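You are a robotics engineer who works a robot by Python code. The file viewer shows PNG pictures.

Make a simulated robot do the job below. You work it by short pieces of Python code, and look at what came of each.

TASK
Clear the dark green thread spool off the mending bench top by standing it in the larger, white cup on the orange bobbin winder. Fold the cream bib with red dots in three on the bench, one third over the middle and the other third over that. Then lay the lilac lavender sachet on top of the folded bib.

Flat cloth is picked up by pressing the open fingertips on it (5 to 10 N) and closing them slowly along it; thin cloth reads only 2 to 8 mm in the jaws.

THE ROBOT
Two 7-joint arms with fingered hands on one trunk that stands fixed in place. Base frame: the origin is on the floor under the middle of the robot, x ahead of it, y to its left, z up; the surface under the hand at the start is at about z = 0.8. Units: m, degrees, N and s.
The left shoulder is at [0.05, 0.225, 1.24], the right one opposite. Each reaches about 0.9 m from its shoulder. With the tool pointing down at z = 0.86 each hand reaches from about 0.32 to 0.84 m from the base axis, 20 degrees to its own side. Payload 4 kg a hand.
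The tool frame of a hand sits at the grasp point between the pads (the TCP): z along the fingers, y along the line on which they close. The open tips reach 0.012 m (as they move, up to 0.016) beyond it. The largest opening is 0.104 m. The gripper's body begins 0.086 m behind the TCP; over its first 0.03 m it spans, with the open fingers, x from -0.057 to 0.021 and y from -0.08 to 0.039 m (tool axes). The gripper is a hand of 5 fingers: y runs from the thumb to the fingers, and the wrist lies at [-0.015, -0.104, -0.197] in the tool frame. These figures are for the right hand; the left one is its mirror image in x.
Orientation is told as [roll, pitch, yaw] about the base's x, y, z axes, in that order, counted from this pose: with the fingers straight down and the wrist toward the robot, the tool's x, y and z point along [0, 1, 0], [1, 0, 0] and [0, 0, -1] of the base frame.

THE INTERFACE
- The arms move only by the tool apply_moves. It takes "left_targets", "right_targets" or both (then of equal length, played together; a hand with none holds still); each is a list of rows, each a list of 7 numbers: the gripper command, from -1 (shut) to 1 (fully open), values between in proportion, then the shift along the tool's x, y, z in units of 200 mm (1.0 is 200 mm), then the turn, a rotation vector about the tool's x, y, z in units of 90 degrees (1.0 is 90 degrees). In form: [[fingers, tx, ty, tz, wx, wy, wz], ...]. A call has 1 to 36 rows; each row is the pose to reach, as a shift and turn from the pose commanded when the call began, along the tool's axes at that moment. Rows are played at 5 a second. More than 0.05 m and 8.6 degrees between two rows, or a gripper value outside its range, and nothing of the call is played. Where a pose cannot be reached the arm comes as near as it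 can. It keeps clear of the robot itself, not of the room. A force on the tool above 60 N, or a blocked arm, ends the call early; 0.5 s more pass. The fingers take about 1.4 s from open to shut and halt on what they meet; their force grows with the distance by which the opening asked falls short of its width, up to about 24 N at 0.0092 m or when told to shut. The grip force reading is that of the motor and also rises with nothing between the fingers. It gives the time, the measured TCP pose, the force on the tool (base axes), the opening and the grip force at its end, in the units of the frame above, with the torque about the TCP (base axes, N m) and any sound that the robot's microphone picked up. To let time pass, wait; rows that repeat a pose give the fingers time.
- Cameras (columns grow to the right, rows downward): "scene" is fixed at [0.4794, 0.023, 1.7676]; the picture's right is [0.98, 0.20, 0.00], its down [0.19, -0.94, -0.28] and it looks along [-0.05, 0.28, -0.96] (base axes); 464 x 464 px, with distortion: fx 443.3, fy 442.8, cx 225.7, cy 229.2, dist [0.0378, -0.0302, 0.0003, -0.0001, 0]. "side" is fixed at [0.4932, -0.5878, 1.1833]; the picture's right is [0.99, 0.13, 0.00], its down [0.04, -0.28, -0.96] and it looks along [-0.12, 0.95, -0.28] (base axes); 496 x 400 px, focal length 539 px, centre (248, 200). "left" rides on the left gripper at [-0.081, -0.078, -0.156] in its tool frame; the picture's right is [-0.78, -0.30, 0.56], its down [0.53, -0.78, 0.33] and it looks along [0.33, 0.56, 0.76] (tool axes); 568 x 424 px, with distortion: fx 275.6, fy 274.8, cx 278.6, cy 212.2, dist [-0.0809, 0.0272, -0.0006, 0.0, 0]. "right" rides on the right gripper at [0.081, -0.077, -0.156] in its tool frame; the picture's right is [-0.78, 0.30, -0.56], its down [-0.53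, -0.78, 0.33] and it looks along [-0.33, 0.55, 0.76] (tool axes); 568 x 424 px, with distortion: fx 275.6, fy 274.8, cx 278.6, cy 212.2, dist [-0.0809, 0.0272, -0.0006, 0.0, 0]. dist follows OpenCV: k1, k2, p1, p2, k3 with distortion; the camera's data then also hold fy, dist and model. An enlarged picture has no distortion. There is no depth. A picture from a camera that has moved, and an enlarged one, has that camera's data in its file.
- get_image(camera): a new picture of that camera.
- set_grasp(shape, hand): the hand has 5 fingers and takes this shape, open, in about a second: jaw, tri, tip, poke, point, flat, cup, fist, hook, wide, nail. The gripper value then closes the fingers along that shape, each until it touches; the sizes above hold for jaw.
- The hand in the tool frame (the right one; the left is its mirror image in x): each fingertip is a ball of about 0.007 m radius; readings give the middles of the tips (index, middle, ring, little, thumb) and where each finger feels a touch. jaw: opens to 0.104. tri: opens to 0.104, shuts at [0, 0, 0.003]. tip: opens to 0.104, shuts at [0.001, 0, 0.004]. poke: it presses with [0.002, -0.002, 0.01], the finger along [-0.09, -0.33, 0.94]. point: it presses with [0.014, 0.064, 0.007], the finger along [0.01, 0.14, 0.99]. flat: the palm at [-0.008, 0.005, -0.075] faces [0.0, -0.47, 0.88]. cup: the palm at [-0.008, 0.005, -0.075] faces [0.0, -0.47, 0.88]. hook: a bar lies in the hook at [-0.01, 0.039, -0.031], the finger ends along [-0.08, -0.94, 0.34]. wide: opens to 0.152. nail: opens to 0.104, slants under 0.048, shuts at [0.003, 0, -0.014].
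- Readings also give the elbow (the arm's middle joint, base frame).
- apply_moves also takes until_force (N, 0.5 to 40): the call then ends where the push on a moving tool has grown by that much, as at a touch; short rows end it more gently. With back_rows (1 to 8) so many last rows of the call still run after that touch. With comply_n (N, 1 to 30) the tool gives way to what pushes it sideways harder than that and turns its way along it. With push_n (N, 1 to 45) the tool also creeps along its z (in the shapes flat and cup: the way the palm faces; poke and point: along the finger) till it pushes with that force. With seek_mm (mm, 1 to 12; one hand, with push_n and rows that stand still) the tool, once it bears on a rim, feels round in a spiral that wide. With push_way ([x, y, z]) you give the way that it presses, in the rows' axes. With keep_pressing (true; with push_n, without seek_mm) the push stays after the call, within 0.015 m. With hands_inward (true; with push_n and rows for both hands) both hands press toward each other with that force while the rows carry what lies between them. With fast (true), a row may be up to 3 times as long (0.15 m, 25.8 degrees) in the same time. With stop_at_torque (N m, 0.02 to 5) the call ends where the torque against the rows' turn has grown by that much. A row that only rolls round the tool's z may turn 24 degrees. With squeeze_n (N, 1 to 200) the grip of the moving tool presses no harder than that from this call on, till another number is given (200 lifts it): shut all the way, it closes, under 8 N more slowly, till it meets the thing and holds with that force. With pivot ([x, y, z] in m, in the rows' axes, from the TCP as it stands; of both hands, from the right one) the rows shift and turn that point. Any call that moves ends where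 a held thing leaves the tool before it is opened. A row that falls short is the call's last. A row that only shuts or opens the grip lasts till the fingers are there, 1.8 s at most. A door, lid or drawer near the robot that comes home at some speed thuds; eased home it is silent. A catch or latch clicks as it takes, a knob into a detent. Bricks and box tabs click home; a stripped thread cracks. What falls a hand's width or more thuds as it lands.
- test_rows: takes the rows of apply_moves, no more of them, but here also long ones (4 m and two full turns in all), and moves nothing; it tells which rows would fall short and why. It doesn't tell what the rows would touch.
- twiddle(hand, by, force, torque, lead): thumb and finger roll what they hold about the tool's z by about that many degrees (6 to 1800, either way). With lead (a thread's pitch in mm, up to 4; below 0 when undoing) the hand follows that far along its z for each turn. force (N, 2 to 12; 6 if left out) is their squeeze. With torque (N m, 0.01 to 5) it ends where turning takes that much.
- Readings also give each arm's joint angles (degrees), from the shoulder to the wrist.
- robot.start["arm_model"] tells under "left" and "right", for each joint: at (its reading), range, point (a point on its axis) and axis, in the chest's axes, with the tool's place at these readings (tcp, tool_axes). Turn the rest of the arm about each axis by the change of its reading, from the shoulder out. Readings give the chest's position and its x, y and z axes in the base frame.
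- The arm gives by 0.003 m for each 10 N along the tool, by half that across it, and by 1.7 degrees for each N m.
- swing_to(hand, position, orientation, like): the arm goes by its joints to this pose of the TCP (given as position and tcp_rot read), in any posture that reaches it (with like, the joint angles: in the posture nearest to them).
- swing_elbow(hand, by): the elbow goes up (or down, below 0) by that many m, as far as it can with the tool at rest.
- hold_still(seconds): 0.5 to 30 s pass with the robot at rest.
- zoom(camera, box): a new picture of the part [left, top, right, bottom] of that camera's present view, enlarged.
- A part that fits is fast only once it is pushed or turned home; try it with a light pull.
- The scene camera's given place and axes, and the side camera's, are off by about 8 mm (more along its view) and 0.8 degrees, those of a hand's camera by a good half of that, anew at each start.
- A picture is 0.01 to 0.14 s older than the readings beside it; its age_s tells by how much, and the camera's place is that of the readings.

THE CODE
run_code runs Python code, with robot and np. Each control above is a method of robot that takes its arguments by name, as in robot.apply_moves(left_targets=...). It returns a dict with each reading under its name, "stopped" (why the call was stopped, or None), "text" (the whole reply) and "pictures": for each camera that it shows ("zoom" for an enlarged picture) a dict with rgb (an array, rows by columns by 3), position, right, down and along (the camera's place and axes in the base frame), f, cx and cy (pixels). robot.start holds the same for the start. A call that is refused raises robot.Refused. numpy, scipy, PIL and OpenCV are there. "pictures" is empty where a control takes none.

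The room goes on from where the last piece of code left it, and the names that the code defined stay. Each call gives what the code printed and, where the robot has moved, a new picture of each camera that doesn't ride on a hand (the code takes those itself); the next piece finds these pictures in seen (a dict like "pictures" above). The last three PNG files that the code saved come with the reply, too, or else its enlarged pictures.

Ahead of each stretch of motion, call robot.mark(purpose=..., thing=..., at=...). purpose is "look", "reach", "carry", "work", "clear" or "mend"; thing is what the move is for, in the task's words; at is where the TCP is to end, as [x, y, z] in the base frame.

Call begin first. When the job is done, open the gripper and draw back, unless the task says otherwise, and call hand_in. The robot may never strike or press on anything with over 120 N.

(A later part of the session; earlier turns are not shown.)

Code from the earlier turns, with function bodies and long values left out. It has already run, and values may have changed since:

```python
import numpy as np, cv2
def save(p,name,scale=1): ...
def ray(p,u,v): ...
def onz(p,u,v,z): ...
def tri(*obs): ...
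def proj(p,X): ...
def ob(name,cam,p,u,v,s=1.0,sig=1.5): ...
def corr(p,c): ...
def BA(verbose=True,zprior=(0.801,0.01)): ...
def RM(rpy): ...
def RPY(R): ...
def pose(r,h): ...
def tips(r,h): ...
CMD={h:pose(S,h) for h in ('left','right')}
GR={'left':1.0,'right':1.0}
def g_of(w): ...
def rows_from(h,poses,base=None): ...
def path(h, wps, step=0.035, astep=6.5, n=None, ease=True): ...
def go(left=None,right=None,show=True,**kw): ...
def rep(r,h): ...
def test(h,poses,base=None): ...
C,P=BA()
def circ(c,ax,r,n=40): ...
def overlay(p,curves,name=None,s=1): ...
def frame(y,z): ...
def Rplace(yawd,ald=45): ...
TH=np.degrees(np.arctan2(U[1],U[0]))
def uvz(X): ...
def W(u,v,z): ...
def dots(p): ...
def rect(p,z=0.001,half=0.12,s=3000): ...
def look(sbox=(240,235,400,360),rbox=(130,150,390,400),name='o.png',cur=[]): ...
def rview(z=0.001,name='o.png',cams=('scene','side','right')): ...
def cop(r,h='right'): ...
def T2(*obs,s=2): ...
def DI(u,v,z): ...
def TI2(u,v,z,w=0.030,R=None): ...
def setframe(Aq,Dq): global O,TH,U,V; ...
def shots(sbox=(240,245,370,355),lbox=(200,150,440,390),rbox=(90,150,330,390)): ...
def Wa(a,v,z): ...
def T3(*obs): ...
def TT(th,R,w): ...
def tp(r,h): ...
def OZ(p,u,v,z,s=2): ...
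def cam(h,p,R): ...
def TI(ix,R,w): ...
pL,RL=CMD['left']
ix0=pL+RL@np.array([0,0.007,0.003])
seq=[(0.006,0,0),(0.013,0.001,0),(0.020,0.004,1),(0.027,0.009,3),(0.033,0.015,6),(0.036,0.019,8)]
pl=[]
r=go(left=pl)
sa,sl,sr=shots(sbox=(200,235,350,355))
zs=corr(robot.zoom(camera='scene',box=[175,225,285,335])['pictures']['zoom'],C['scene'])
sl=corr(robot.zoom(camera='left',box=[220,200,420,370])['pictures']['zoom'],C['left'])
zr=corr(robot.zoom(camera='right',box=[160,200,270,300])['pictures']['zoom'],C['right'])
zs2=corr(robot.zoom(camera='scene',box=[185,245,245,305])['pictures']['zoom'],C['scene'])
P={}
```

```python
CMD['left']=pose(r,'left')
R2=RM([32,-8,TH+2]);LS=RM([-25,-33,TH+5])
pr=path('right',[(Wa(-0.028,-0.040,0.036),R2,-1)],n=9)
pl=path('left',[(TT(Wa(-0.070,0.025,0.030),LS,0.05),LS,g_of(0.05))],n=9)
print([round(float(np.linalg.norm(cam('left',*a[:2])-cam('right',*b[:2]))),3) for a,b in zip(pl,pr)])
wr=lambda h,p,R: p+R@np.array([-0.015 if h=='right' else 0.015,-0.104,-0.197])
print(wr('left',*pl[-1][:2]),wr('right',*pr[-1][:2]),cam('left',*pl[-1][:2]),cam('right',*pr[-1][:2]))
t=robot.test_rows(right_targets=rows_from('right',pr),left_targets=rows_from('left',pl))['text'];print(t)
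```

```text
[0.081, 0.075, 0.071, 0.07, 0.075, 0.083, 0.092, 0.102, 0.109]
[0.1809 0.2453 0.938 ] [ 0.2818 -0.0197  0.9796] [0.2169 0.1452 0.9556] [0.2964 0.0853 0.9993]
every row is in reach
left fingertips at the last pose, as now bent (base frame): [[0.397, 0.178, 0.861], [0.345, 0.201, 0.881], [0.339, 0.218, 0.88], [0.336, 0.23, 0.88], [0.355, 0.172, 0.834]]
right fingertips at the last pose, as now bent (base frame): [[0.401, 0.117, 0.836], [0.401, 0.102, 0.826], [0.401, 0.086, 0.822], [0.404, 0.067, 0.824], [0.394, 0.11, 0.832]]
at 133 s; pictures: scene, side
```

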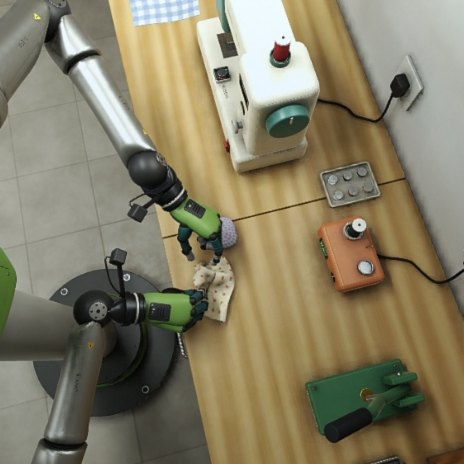

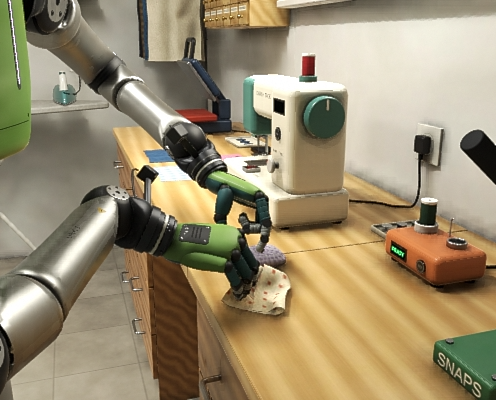

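```python
pr=path('right',[(Wa(-0.028,-0.040,0.036),R2,-1)],n=8)
pl=[(CMD['left'][0],CMD['left'][1],GR['left'])]*3+path('left',[(TT(Wa(-0.070,0.022,0.030),LS,0.05),LS,g_of(0.05))],n=8)
pr=pr+[pr[-1]]*3
print([round(float(np.linalg.norm(cam('left',*a[:2])-cam('right',*b[:2]))),3) for a,b in zip(pl,pr)])
robot.mark(purpose='reach',thing='cream bib with red dots',at=list(map(float,pl[-1][0])))
r=go(left=pl,right=pr);tp(r,'right');tp(r,'left')
def shots2(lb=(240,200,440,370),rb=(140,190,320,340),sb=(180,250,270,340)):
    global sl,sr,zs
    sl=corr(robot.zoom(camera='left',box=list(lb))['pictures']['zoom'],C['left']);save(sl,'l.png',2)
    sr=corr(robot.zoom(camera='right',box=list(rb))['pictures']['zoom'],C['right']);save(sr,'r.png',2)
    zs=corr(robot.zoom(camera='scene',box=list(sb))['pictures']['zoom'],C['scene']);save(zs,'s.png',2)
shots2()
```

```text
[0.089, 0.095, 0.102, 0.103, 0.103, 0.103, 0.105, 0.107, 0.105, 0.106, 0.107]
left t 136.1 stop None pos [0.3754, 0.1734, 0.8512] rot [-24.7, -32.9, 8.5] F [0.2, 0.3, 0.6] w 0.0497 gf 0.1 elbow [-0.112, 0.3837, 0.9752]
right t 136.1 stop None pos [0.3964, 0.1085, 0.8369] rot [31.7, -8.3, 5.2] F [-0.3, -0.5, 0.0] w 0.0 gf 9.9 elbow [0.2467, -0.3489, 0.9776]
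right [[-20.7, -32.2, 36.5], [-22.3, -46.7, 26.1], [-24.7, -62.9, 22.4], [-21.6, -82.2, 25.0], [-28.6, -39.6, 31.8]]
left [[-15.0, 26.3, 64.9], [-70.8, 51.8, 81.5], [-75.4, 69.2, 80.6], [-77.9, 81.7, 81.0], [-69.8, 22.1, 30.3]]
at 136 s; pictures: scene, side, l.png, r.png, s.png
```

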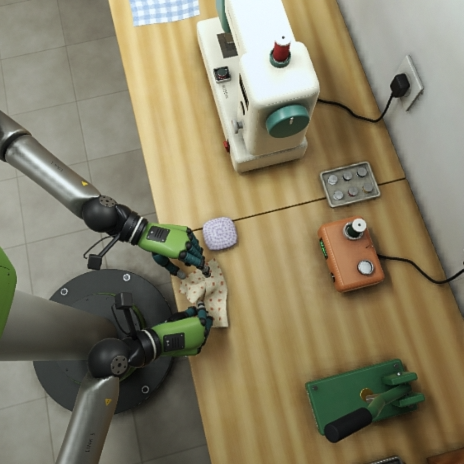

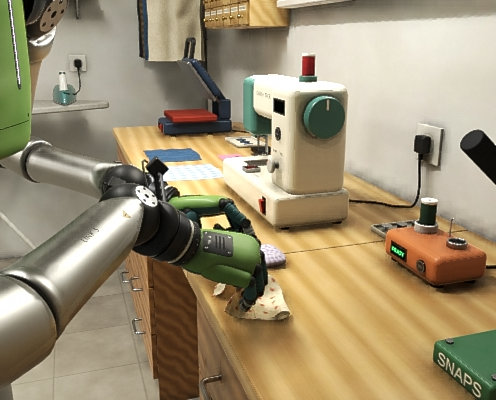

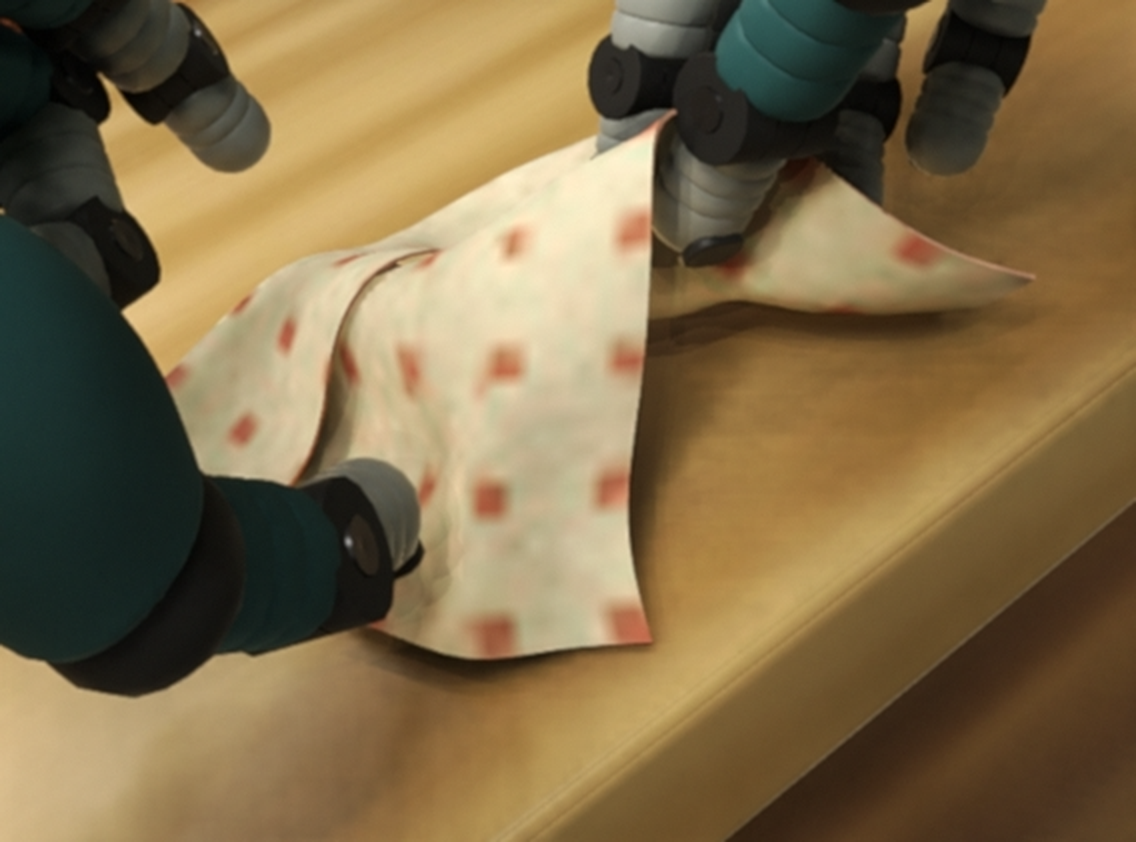

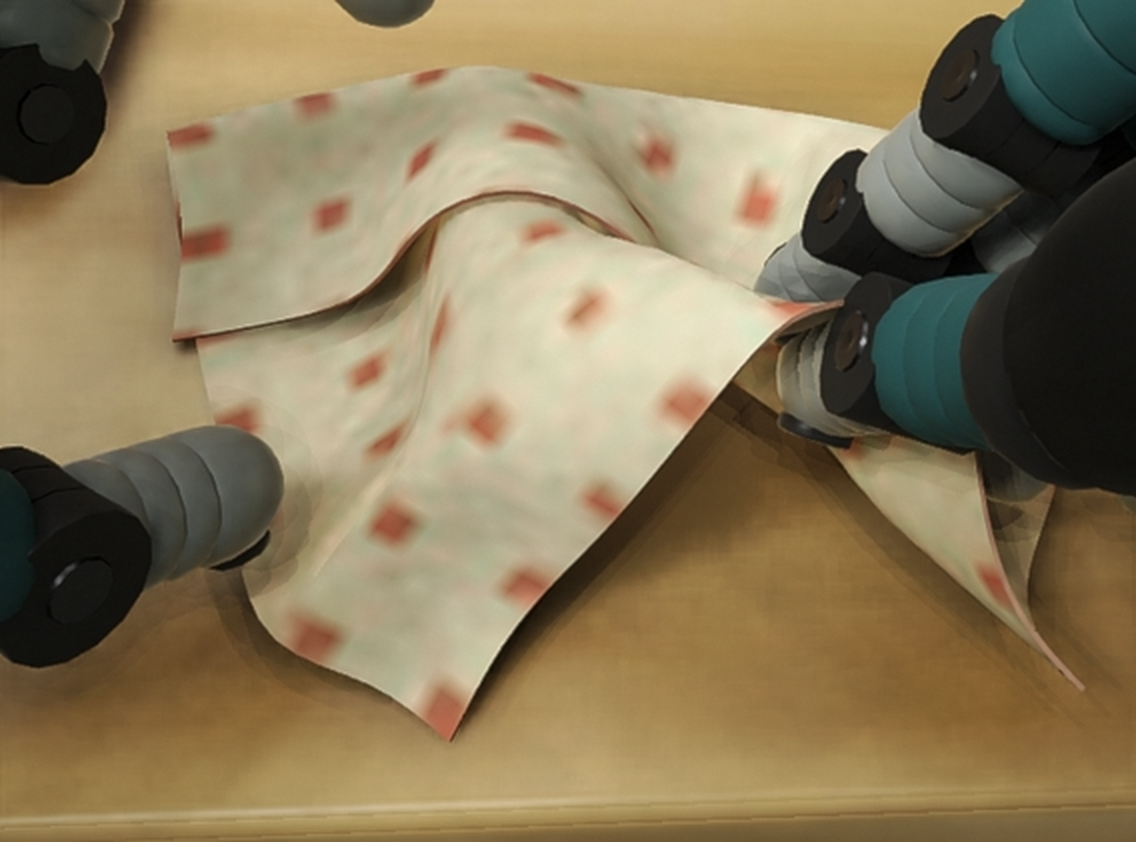

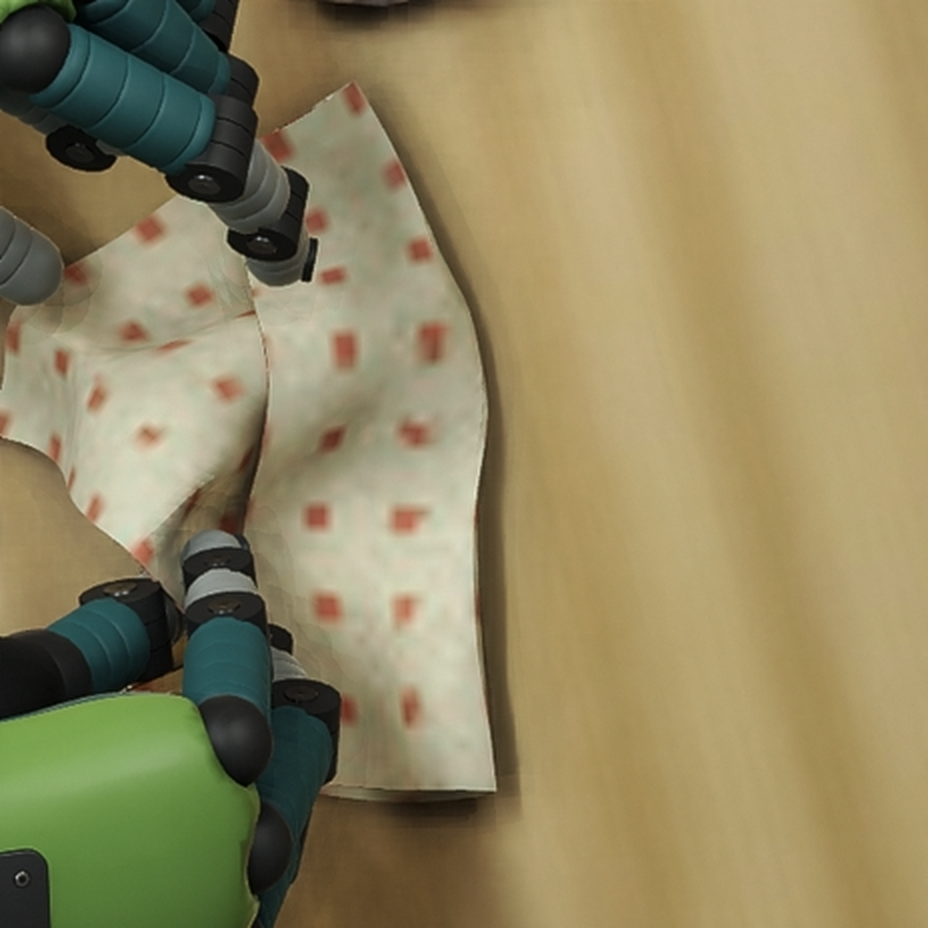

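```python
P={}
P['A']=T3((sr,451,741,2),(sl,652,641,2))
P['r1']=T3((sr,443,708,2),(sl,628,622,2))
P['r2']=T3((sr,527,586,2),(sl,612,488,2))
P['r3']=T3((sr,603,501,2),(sl,628,358,2))
P['r4']=T3((sr,685,403,2),(sl,634,229,2),(zs,96,507,2))
P['r1b']=T3((sr,313,637,2),(sl,492,636,2),(zs,13,338,2))
P['r2b']=T3((sr,392,524,2),(sl,490,498,2),(zs,62,361,2))
P['r3b']=T3((sr,485,422,2),(sl,505,361,2),(zs,97,396,2))
P['r4b']=T3((sr,587,309,2),(sl,514,241,2),(zs,149,435,2))
P['D']=T3((sr,1083,689,2),(sl,1034,278,2))
P['FL']=T3((sr,168,132,2),(zs,354,83,2))
P['flapL']=T3((sr,173,338,2),(zs,200,185,2))
P['flaptop']=T3((sr,520,192,2),(zs,267,380,2))
for k,v in P.items(): print(k,v)
print('FR',OZ(zs,495,790,0.01),'mid',OZ(zs,487,400,0.008), 'edge',OZ(sr,20,822,0),OZ(sr,1100,795,0))
```

```text
A (array([-71.4,  -8. ,  -3.1]), [0.0002, 0.0002])
r1 (array([-68.7,  -5.6,  -1.3]), [0.0001, 0.0001])
r2 (array([-53.9, -10.4,   8.7]), [0.0002, 0.0002])
r3 (array([-47.6, -18.5,  26. ]), [0.0, 0.0])
r4 (array([-43.5, -25.6,  45.4]), [0.0016, 0.001, 0.0009])
r1b (array([-70.4,  12.2,   6.5]), [0.0016, 0.0012, 0.0011])
r2b (array([-58. ,   6.7,  18.7]), [0.0015, 0.0009, 0.0009])
r3b (array([-48.1,  -1.8,  33.3]), [0.0016, 0.0009, 0.0009])
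r4b (array([-35.2,  -9.4,  44.1]), [0.0016, 0.0012, 0.0009])
D (array([-42.9, -81.7,  13.3]), [0.0001, 0.0001])
FL (array([-7.4, 75.1,  9.6]), [0.0006, 0.0006])
flapL (array([-38. ,  50.7,   8.4]), [0.0015, 0.0015])
flaptop (array([-15.1,   7.1,  36.6]), [0.0012, 0.0012])
FR [ 42.4 -67.2  10. ] mid [29.8 12.3  8. ] edge [-98.4  33.2   0. ] [-49.5 -88.6   0. ]
at 136 s; pictures: none, as the robot has not moved
```

```python
nb=np.array([0.9276,0.3736]);tb=np.array([-0.3736,0.9276])
def B(d,t,z):
    x=nb*(d-0.080)+tb*t;return Wa(x[0],x[1],z)
def toB(X):
    q=uvz(X)+[0.078,0,0];return np.round(np.array([nb@q[:2]+0.080,tb@q[:2],q[2]])*1000,1)
YB=TH+21.94
LP=RM([-28,-30,YB-4])
pin=Wa(-0.0675,0.008,0.0)
print(toB(pin),toB(CMD['right'][0]))
pl=path('left',[(TT(pin+[0,0,0.019],LP,0.05),LP,g_of(0.05))],n=5)
print([round(float(np.linalg.norm(cam('left',*a[:2])-cam('right',*CMD['right']))),3) for a in pl])
print(cam('left',*pl[-1][:2]),wr('right',*CMD['right']),np.linalg.norm(cam('left',*pl[-1][:2])-wr('right',*CMD['right'])))
far=pl+[(TT(pin+[0,0,0.007],LP,0.05),LP,g_of(0.05)),(TT(B(-0.005,0.02,0.01),LP,0.05),LP,g_of(0.05)),(TT(B(-0.025,0.02,-0.008),LP,0.05),LP,g_of(0.05))]
print(robot.test_rows(left_targets=rows_from('left',far))['text'])
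```

```text
[20.4 32.6  0. ] [ 39.1 -26.6  36. ]
[0.103, 0.098, 0.092, 0.087, 0.084]
[0.2324 0.1105 0.9515] [ 0.2818 -0.0197  0.9796] 0.14201891784024923
every row is in reach
left fingertips at the last pose, as now bent (base frame): [[0.369, 0.144, 0.824], [0.309, 0.154, 0.841], [0.3, 0.17, 0.84], [0.295, 0.182, 0.84], [0.316, 0.123, 0.792]]
at 136 s; pictures: scene, side
```

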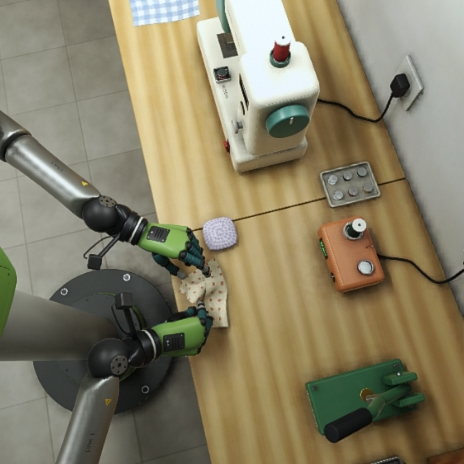

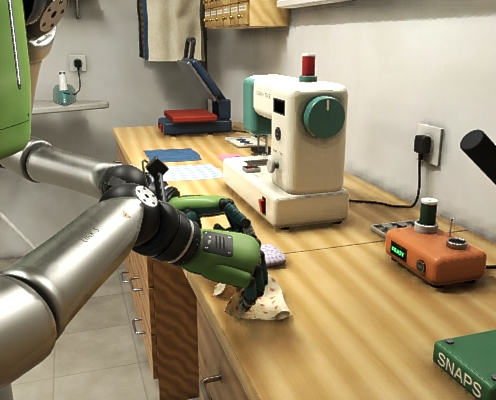

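```python
w=0.06
pl=path('left',[(TT(pin+[0,0,0.021],LP,w),LP,g_of(w))],n=5)
robot.mark(purpose='mend',thing='cream bib with red dots',at=list(map(float,TT(pin+[0,0,0.008],LP,w))))
r=go(left=pl,show=False)
pl=[(TT(pin+[0,0,z],LP,w),LP,g_of(w)) for z in (0.017,0.013,0.010,0.008,0.006,0.004)]
r=go(left=pl,until_force=3);tp(r,'left');print(toB(tips(r,'left')[4]))
shots2(lb=(240,200,440,370))
```

```text
left t 139.2 stop stopped in row 5 (left hand): the force on the tool changed by as much as was asked; the commanded pose now lies on the row's line, as far along as the tool got pos [0.379, 0.166, 0.831] rot [-27.7, -30.0, 21.4] F [-0.5, -0.3, 1.6] w 0.0587 gf 0.2 elbow [-0.1356, 0.302, 0.9516]
left [[-8.1, 26.6, 45.4], [-71.2, 40.2, 61.2], [-79.1, 56.2, 59.7], [-84.1, 68.0, 59.5], [-69.7, 7.5, 10.4]]
[18.1 33.  10.4]
at 139 s; pictures: scene, side, l.png, r.png, s.png
```

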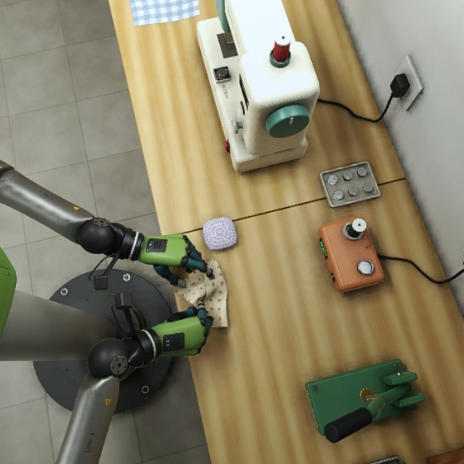

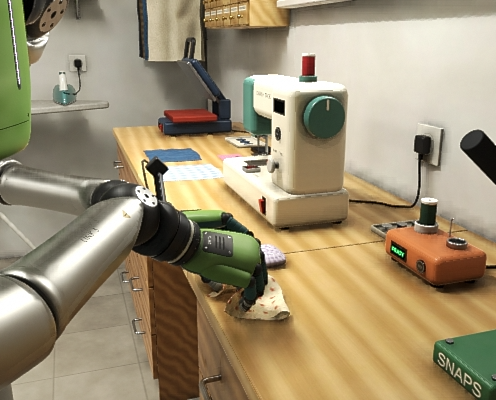

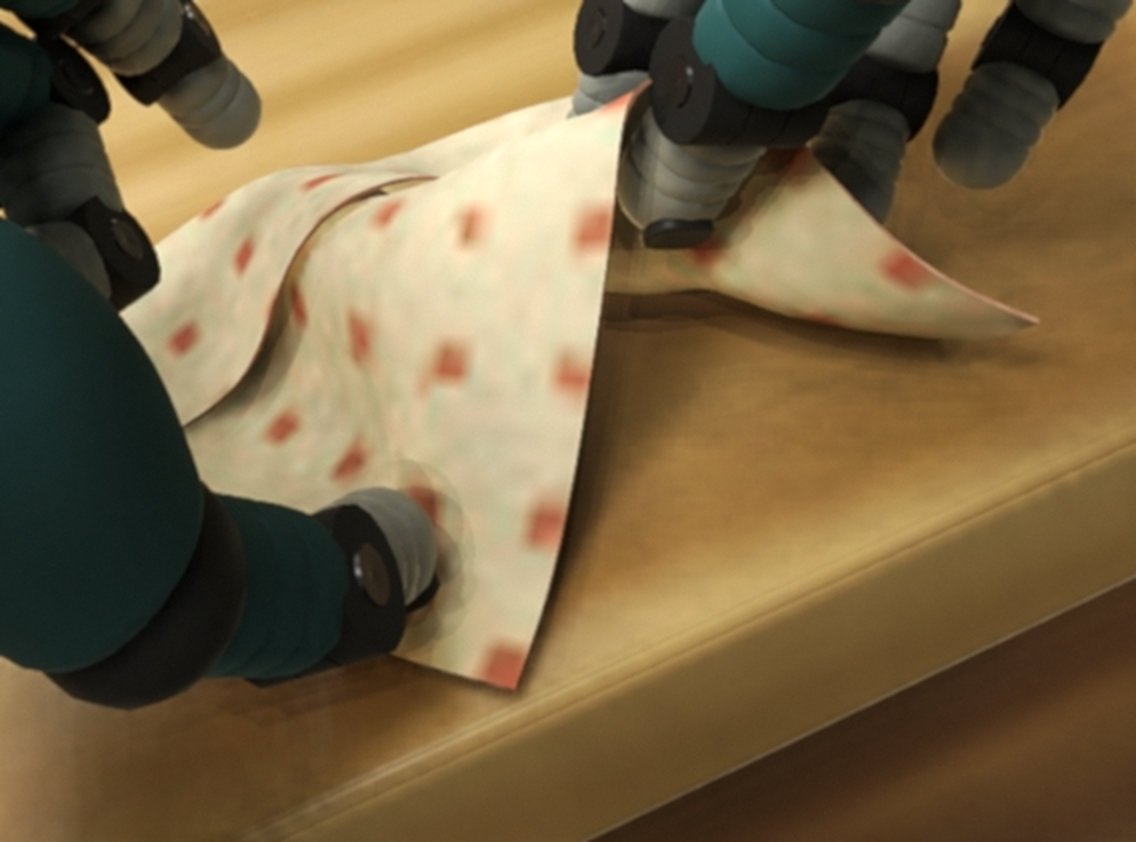

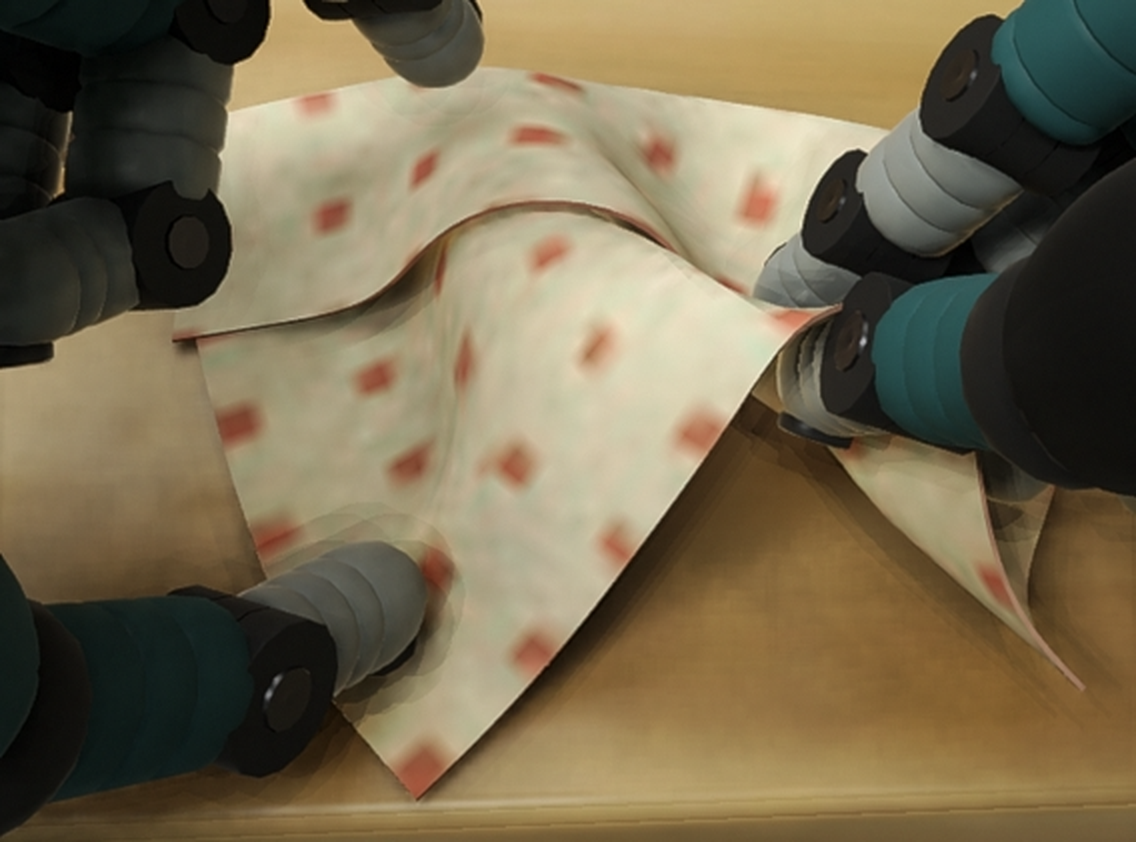

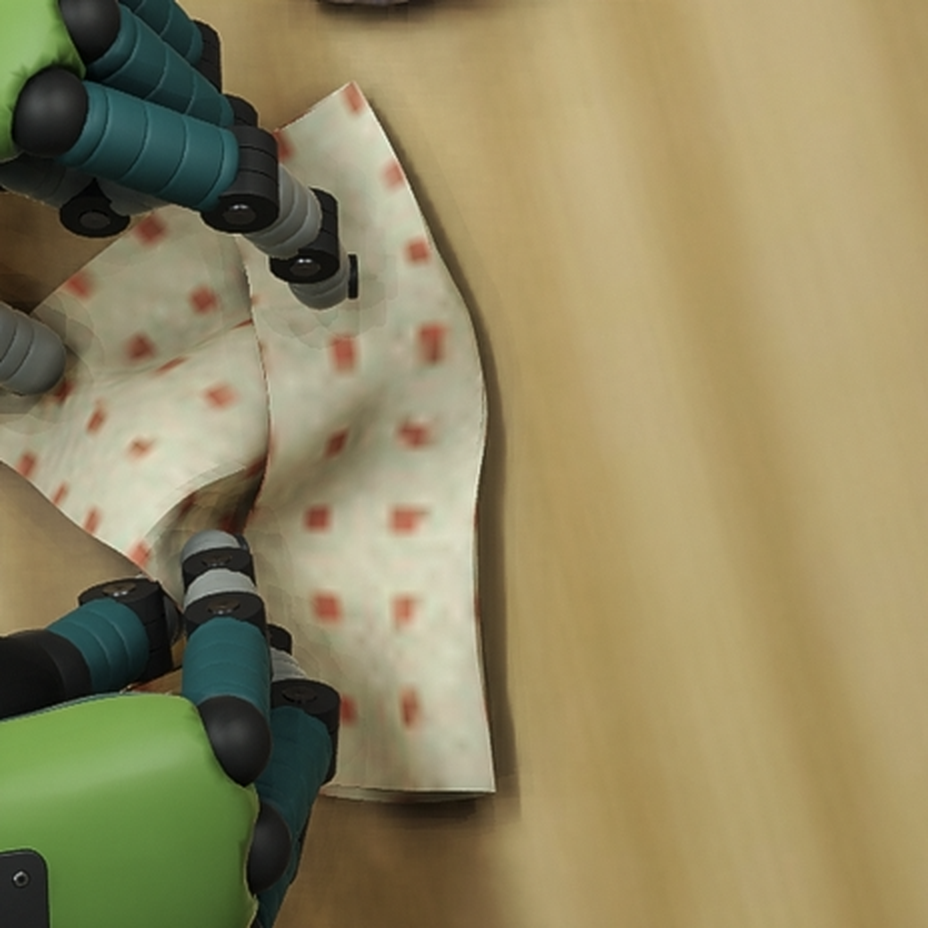

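```python
nB=B(1,0,0)-B(0,0,0);tB=B(0,1,0)-B(0,0,0)
R3=RM([26,-12,YB-2])
pr=path('right',[(B(0.022,-0.042,0.033),RM([29,-10,TH+12]),-1),(B(0.006,-0.046,0.029),R3,-1)],n=10)
pL,RL=CMD['left']
pl=[(pL-nB*0.008*s+[0,0,-0.0007],RL,GR['left']) for s in np.clip((np.arange(1,11)-4)/6,0,1)]
print([round(float(np.linalg.norm(cam('left',*a[:2])-cam('right',*b[:2]))),3) for a,b in zip(pl,pr)])
t=robot.test_rows(right_targets=rows_from('right',pr),left_targets=rows_from('left',pl))['text'];print(t)
if t.startswith('every row'):
    robot.mark(purpose='mend',thing='cream bib with red dots',at=list(map(float,pr[-1][0])))
    r=go(left=pl,right=pr);print([toB(x).tolist() for x in tips(r,'left')[[0,4]]],[toB(x).tolist() for x in tips(r,'right')])
    shots2(rb=(100,170,320,350),sb=(160,250,260,350))
```

```text
[0.087, 0.087, 0.088, 0.089, 0.09, 0.091, 0.091, 0.091, 0.091, 0.091]
every row is in reach
left fingertips at the last pose, as now bent (base frame): [[0.405, 0.174, 0.845], [0.342, 0.184, 0.86], [0.332, 0.2, 0.859], [0.327, 0.211, 0.859], [0.345, 0.151, 0.809]]
right fingertips at the last pose, as now bent (base frame): [[0.377, 0.086, 0.829], [0.382, 0.072, 0.82], [0.386, 0.056, 0.818], [0.395, 0.039, 0.823], [0.373, 0.077, 0.825]]
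left t 141.8 stop None pos [0.374, 0.1639, 0.8302] rot [-28.0, -30.1, 21.3] F [0.4, 0.8, 3.8] w 0.058 gf 0.0 elbow [-0.1418, 0.2928, 0.955]
right t 141.8 stop None pos [0.3741, 0.0775, 0.8286] rot [25.8, -12.3, 23.3] F [-0.6, 0.8, -0.3] w 0.0 gf 10.1 elbow [0.2589, -0.3988, 1.0139]
[[77.0, 27.8, 44.7], [11.5, 34.1, 8.6]] [[10.9, -38.4, 27.0], [11.2, -53.6, 18.8], [7.6, -69.8, 16.6], [8.8, -88.9, 21.3], [4.4, -45.3, 23.9]]
at 142 s; pictures: scene, side, l.png, r.png, s.png
```

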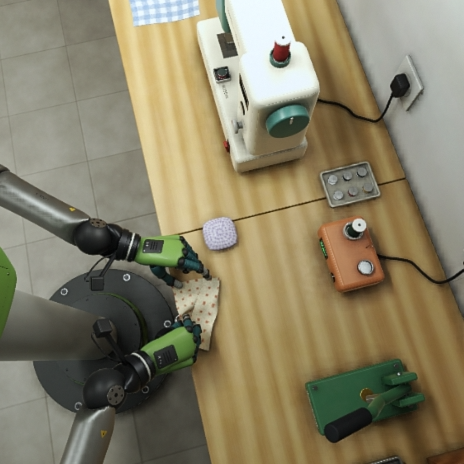

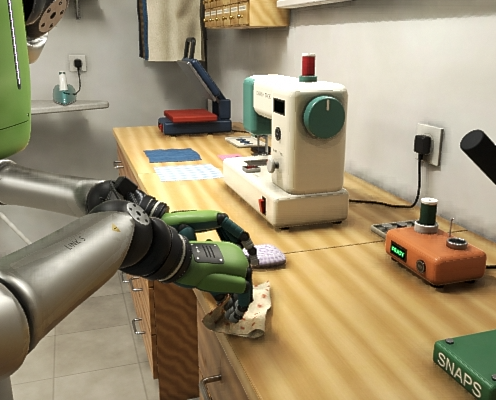

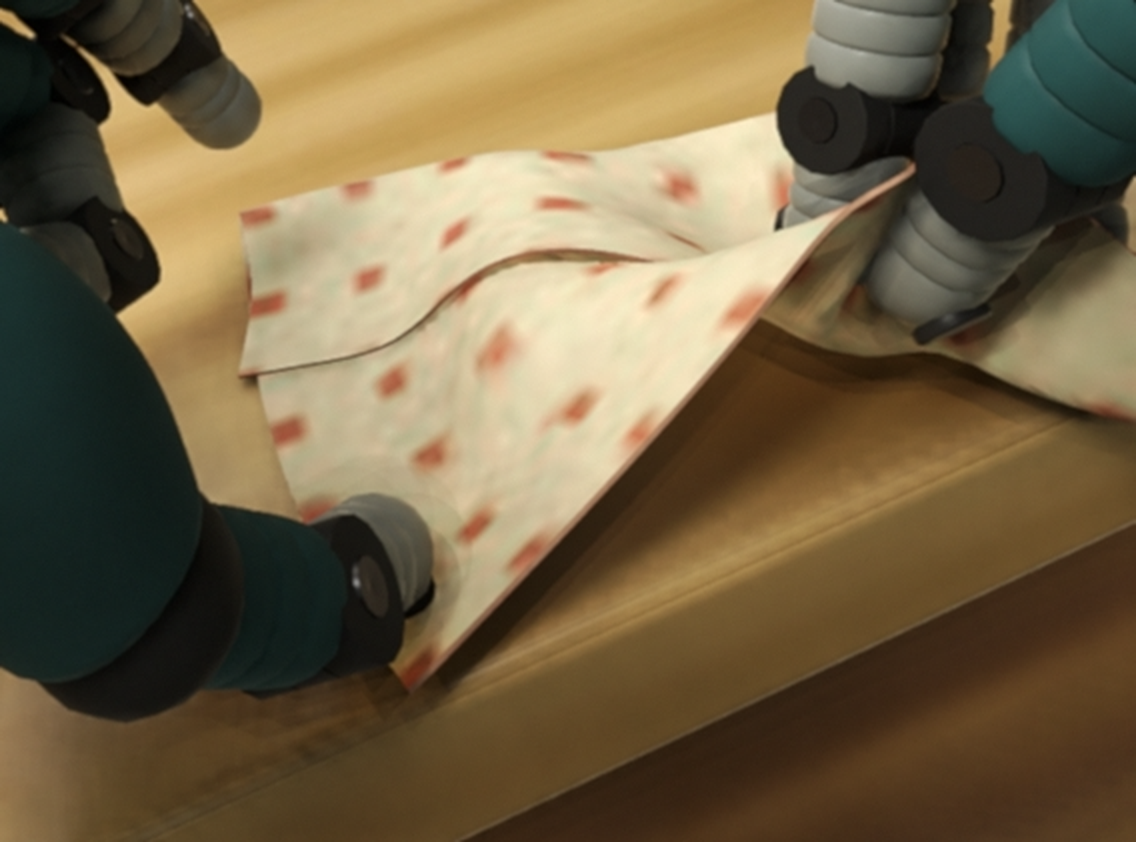

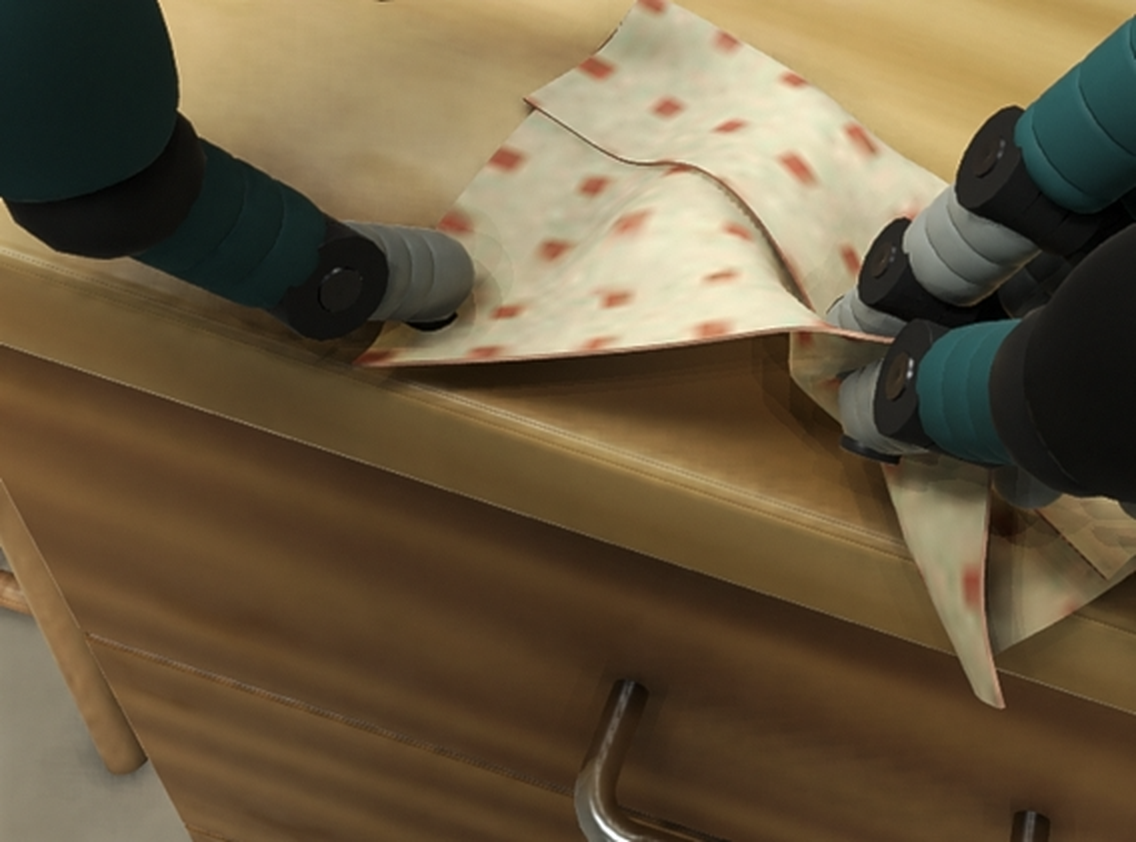

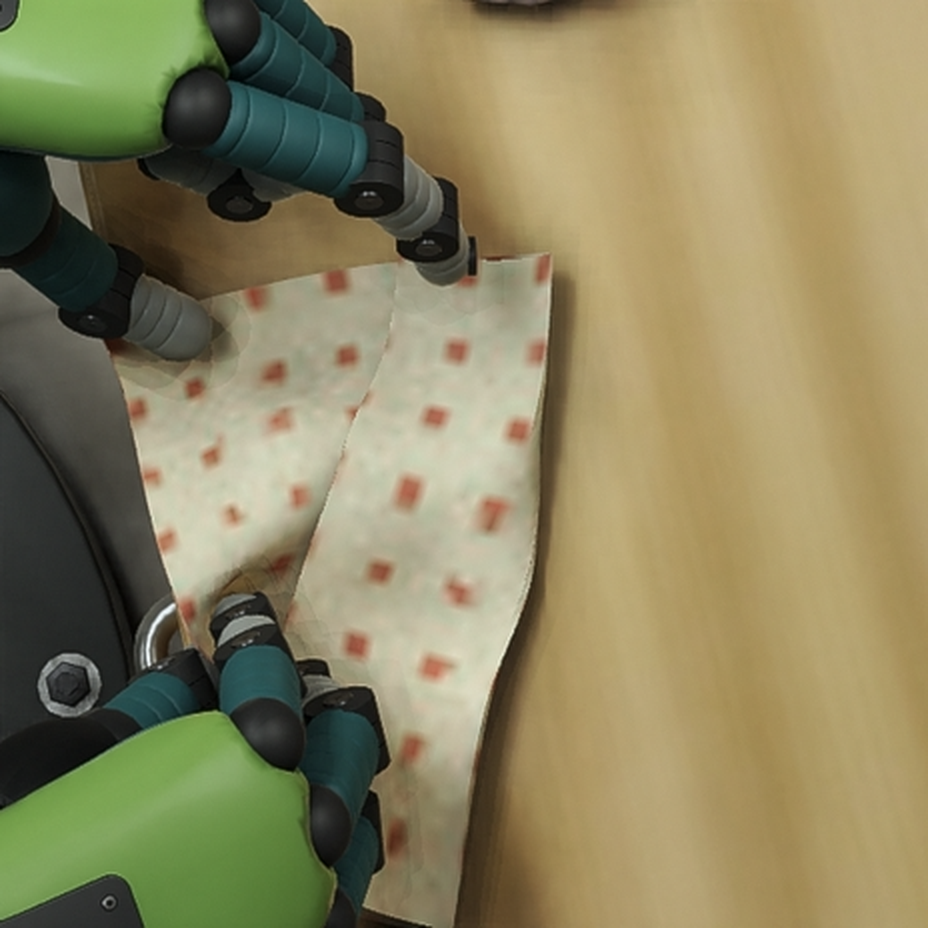

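```python
P={}
def TB(*obs):
    X,e=tri(*[(p,(u+.5)/2-.5,(v+.5)/2-.5) for p,u,v in obs]);return toB(X),e
def OB(p,u,v,z): return toB(onz(p,(u+.5)/2-.5,(v+.5)/2-.5,0.8005+z))
P['A']=TB((sr,356,364),(sl,411,691),(zs,110,342))
P['r2']=TB((sr,485,352),(sl,528,555),(zs,137,410))
P['r3']=TB((sr,598,344),(sl,640,433),(zs,151,476))
P['r4']=TB((sr,713,328),(sl,743,308),(zs,167,541))
P['r2b']=TB((sr,506,312),(sl,476,525),(zs,195,387))
P['r3b']=TB((sr,615,299),(sl,578,406),(zs,211,457))
P['r4b']=TB((sr,719,275),(sl,663,291),(zs,233,515))
P['flapL']=TB((sr,525,99),(sl,240,375))
P['FL']=TB((sl,241,213),(zs,550,254))
for k,v in P.items(): print(k,v)
zs=corr(robot.zoom(camera='scene',box=[150,260,250,360])['pictures']['zoom'],C['scene']);save(zs,'s.png',2)
sa=corr(robot.zoom(camera='side',box=[180,260,300,357])['pictures']['zoom'],C['side']);save(sa,'l.png',2)
sr2=corr(robot.get_image(camera='right')['pictures']['right'],C['right']);save(sr2,'r.png',2)
```

```text
A (array([-2.9, 36. ,  3.1]), [0.001, 0.002, 0.0017])
r2 (array([ 0.9, 16.4, 12.3]), [0.0016, 0.0018, 0.0012])
r3 (array([ 1.7, -1.3, 23.2]), [0.0017, 0.0016, 0.0011])
r4 (array([  3. , -18.1,  34.3]), [0.0017, 0.0016, 0.0011])
r2b (array([14.4, 19.2,  5.6]), [0.0015, 0.0016, 0.001])
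r3b (array([15.5,  0.8, 17.3]), [0.0015, 0.0018, 0.0011])
r4b (array([ 18.1, -15. ,  28.1]), [0.0014, 0.0015, 0.001])
flapL (array([76. , 42.2, -5. ]), [0.0004, 0.0004])
FL (array([101.7,  29.5,  10.7]), [0.0012, 0.0012])
at 142 s; pictures: s.png, l.png, r.png
```

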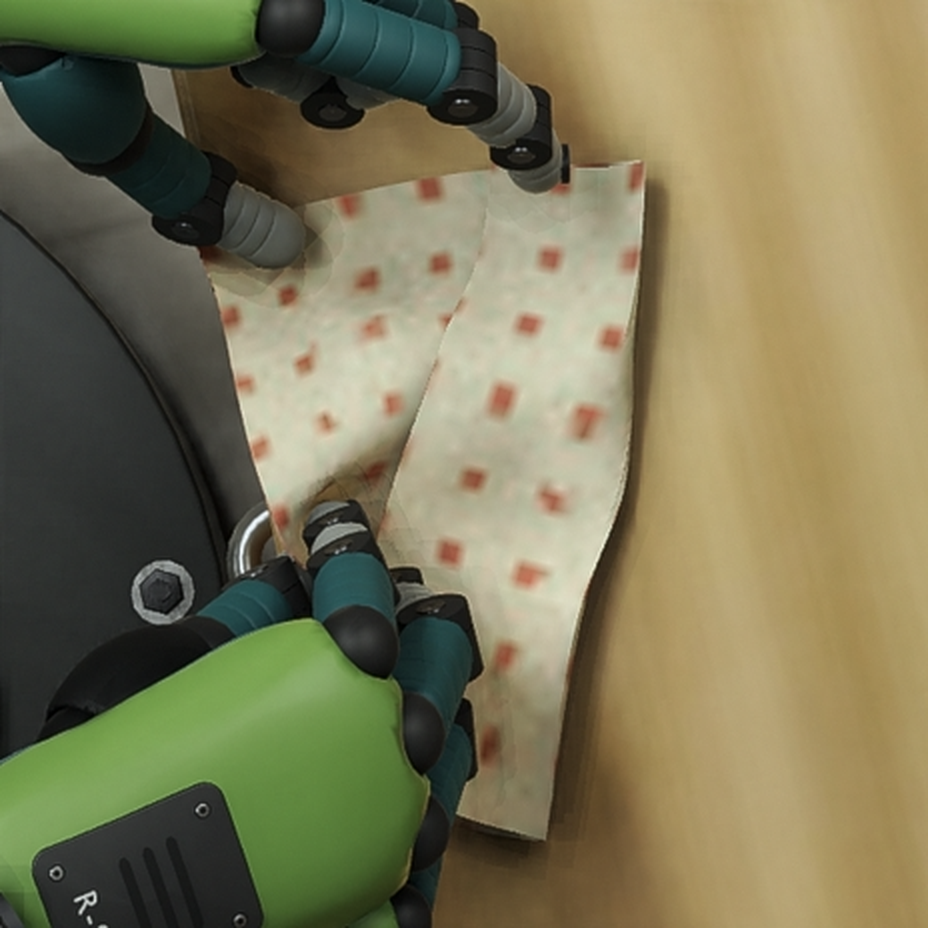

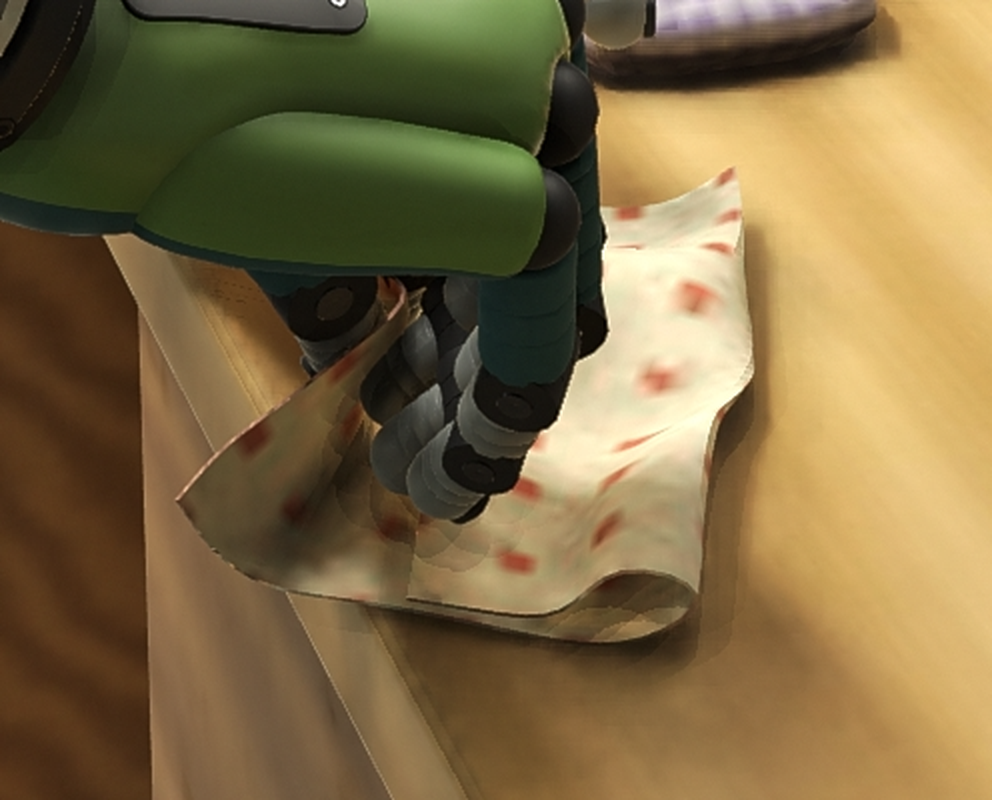

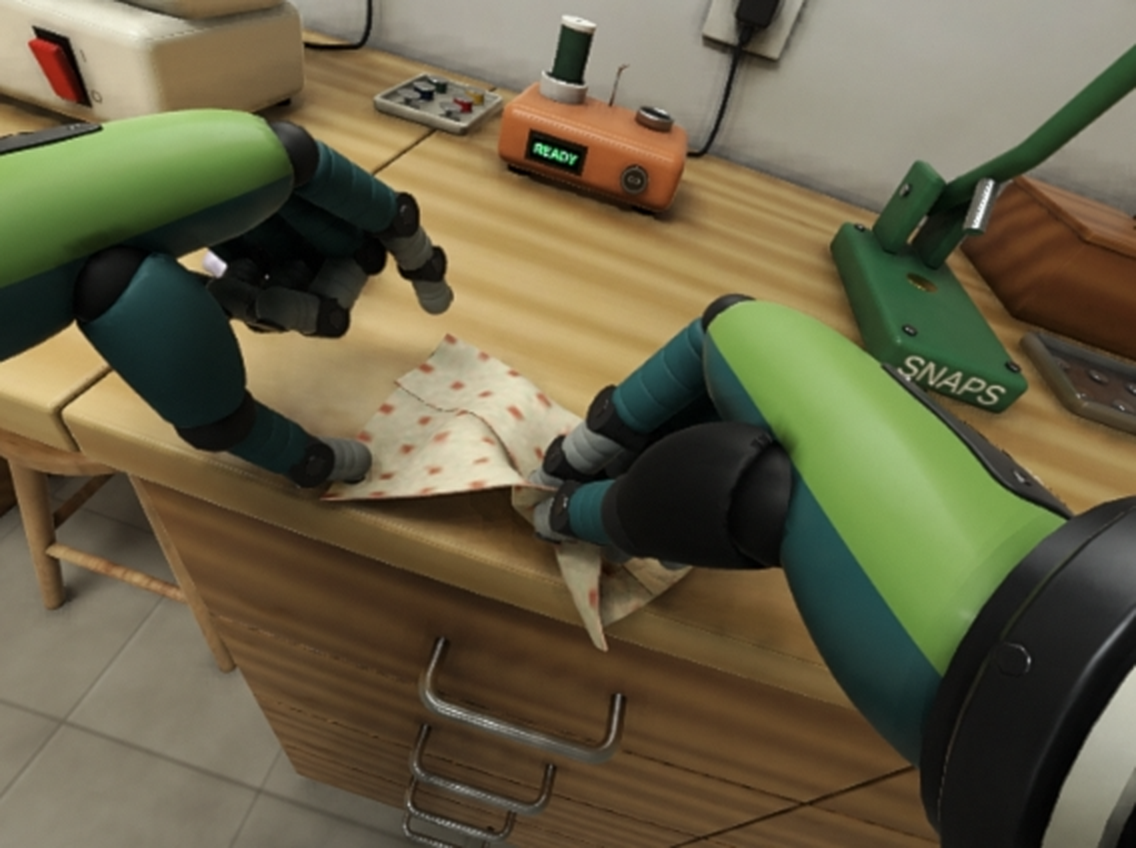

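```python
print('FR',TB((zs,545,838),(sa,697,595)),'flapR',OB(sa,408,597,0.003),'FL',TB((zs,643,160),(sa,735,168)),'D',TB((sa,177,500),(sr,1003,708)))
CMD['left']=pose(r,'left')
LQ=RM([-24,-33,YB-4])
wp=[(TT(B(0.009,0.035,0.020),LP,0.058),LP,g_of(0.058)),(TT(B(-0.012,0.030,0.021),RM([-26,-31,YB-4]),0.054),RM([-26,-31,YB-4]),g_of(0.054)),(TT(B(-0.021,0.010,0.009),LQ,0.048),LQ,g_of(0.048))]
pl=path('left',wp,n=8)
print([round(float(np.linalg.norm(cam('left',*a[:2])-cam('right',*CMD['right']))),3) for a in pl])
t=robot.test_rows(left_targets=rows_from('left',pl))['text'];print(t)
```

```text
FR (array([  43.3, -115.1,    9.9]), [0.0002, 0.0002]) flapR [  2.7 -90.7   3. ] FL (array([101.7,  28.7,  10.2]), [0.0002, 0.0002]) D (array([-30.5, -75.2,  18.2]), [0.0008, 0.0008])
[0.091, 0.091, 0.091, 0.089, 0.086, 0.085, 0.086, 0.087]
every row is in reach
left fingertips at the last pose, as now bent (base frame): [[0.378, 0.137, 0.846], [0.314, 0.142, 0.859], [0.304, 0.158, 0.859], [0.298, 0.169, 0.86], [0.319, 0.114, 0.806]]
at 142 s; pictures: scene, side
```

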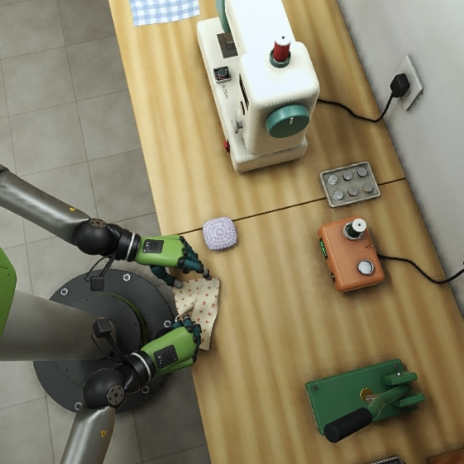

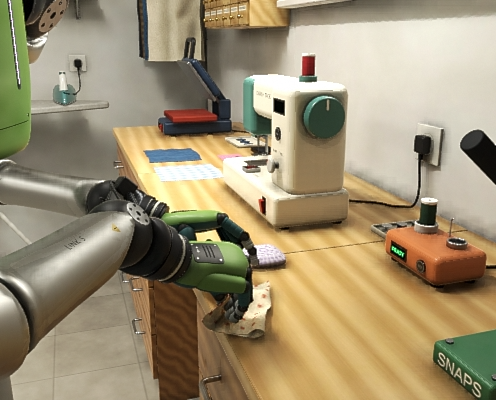

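```python
def tb_(r,h): print(h,[toB(x).tolist() for x in tips(r,h)])
robot.mark(purpose='reach',thing='cream bib with red dots',at=list(map(float,pl[-1][0])))
r=go(left=pl);tb_(r,'left')
shots2(rb=(100,170,320,350),sb=(150,260,250,360))
```

```text
left t 143.9 stop None pos [0.3475, 0.1259, 0.8272] rot [-24.3, -32.8, 21.5] F [0.4, -0.5, 0.5] w 0.0474 gf 0.0 elbow [-0.17, 0.2375, 0.968]
left [[31.7, 5.3, 40.9], [-18.2, 37.8, 56.5], [-21.2, 56.8, 57.0], [-21.8, 69.6, 57.4], [-20.9, 9.7, 8.1]]
at 144 s; pictures: scene, side, l.png, r.png, s.png
```

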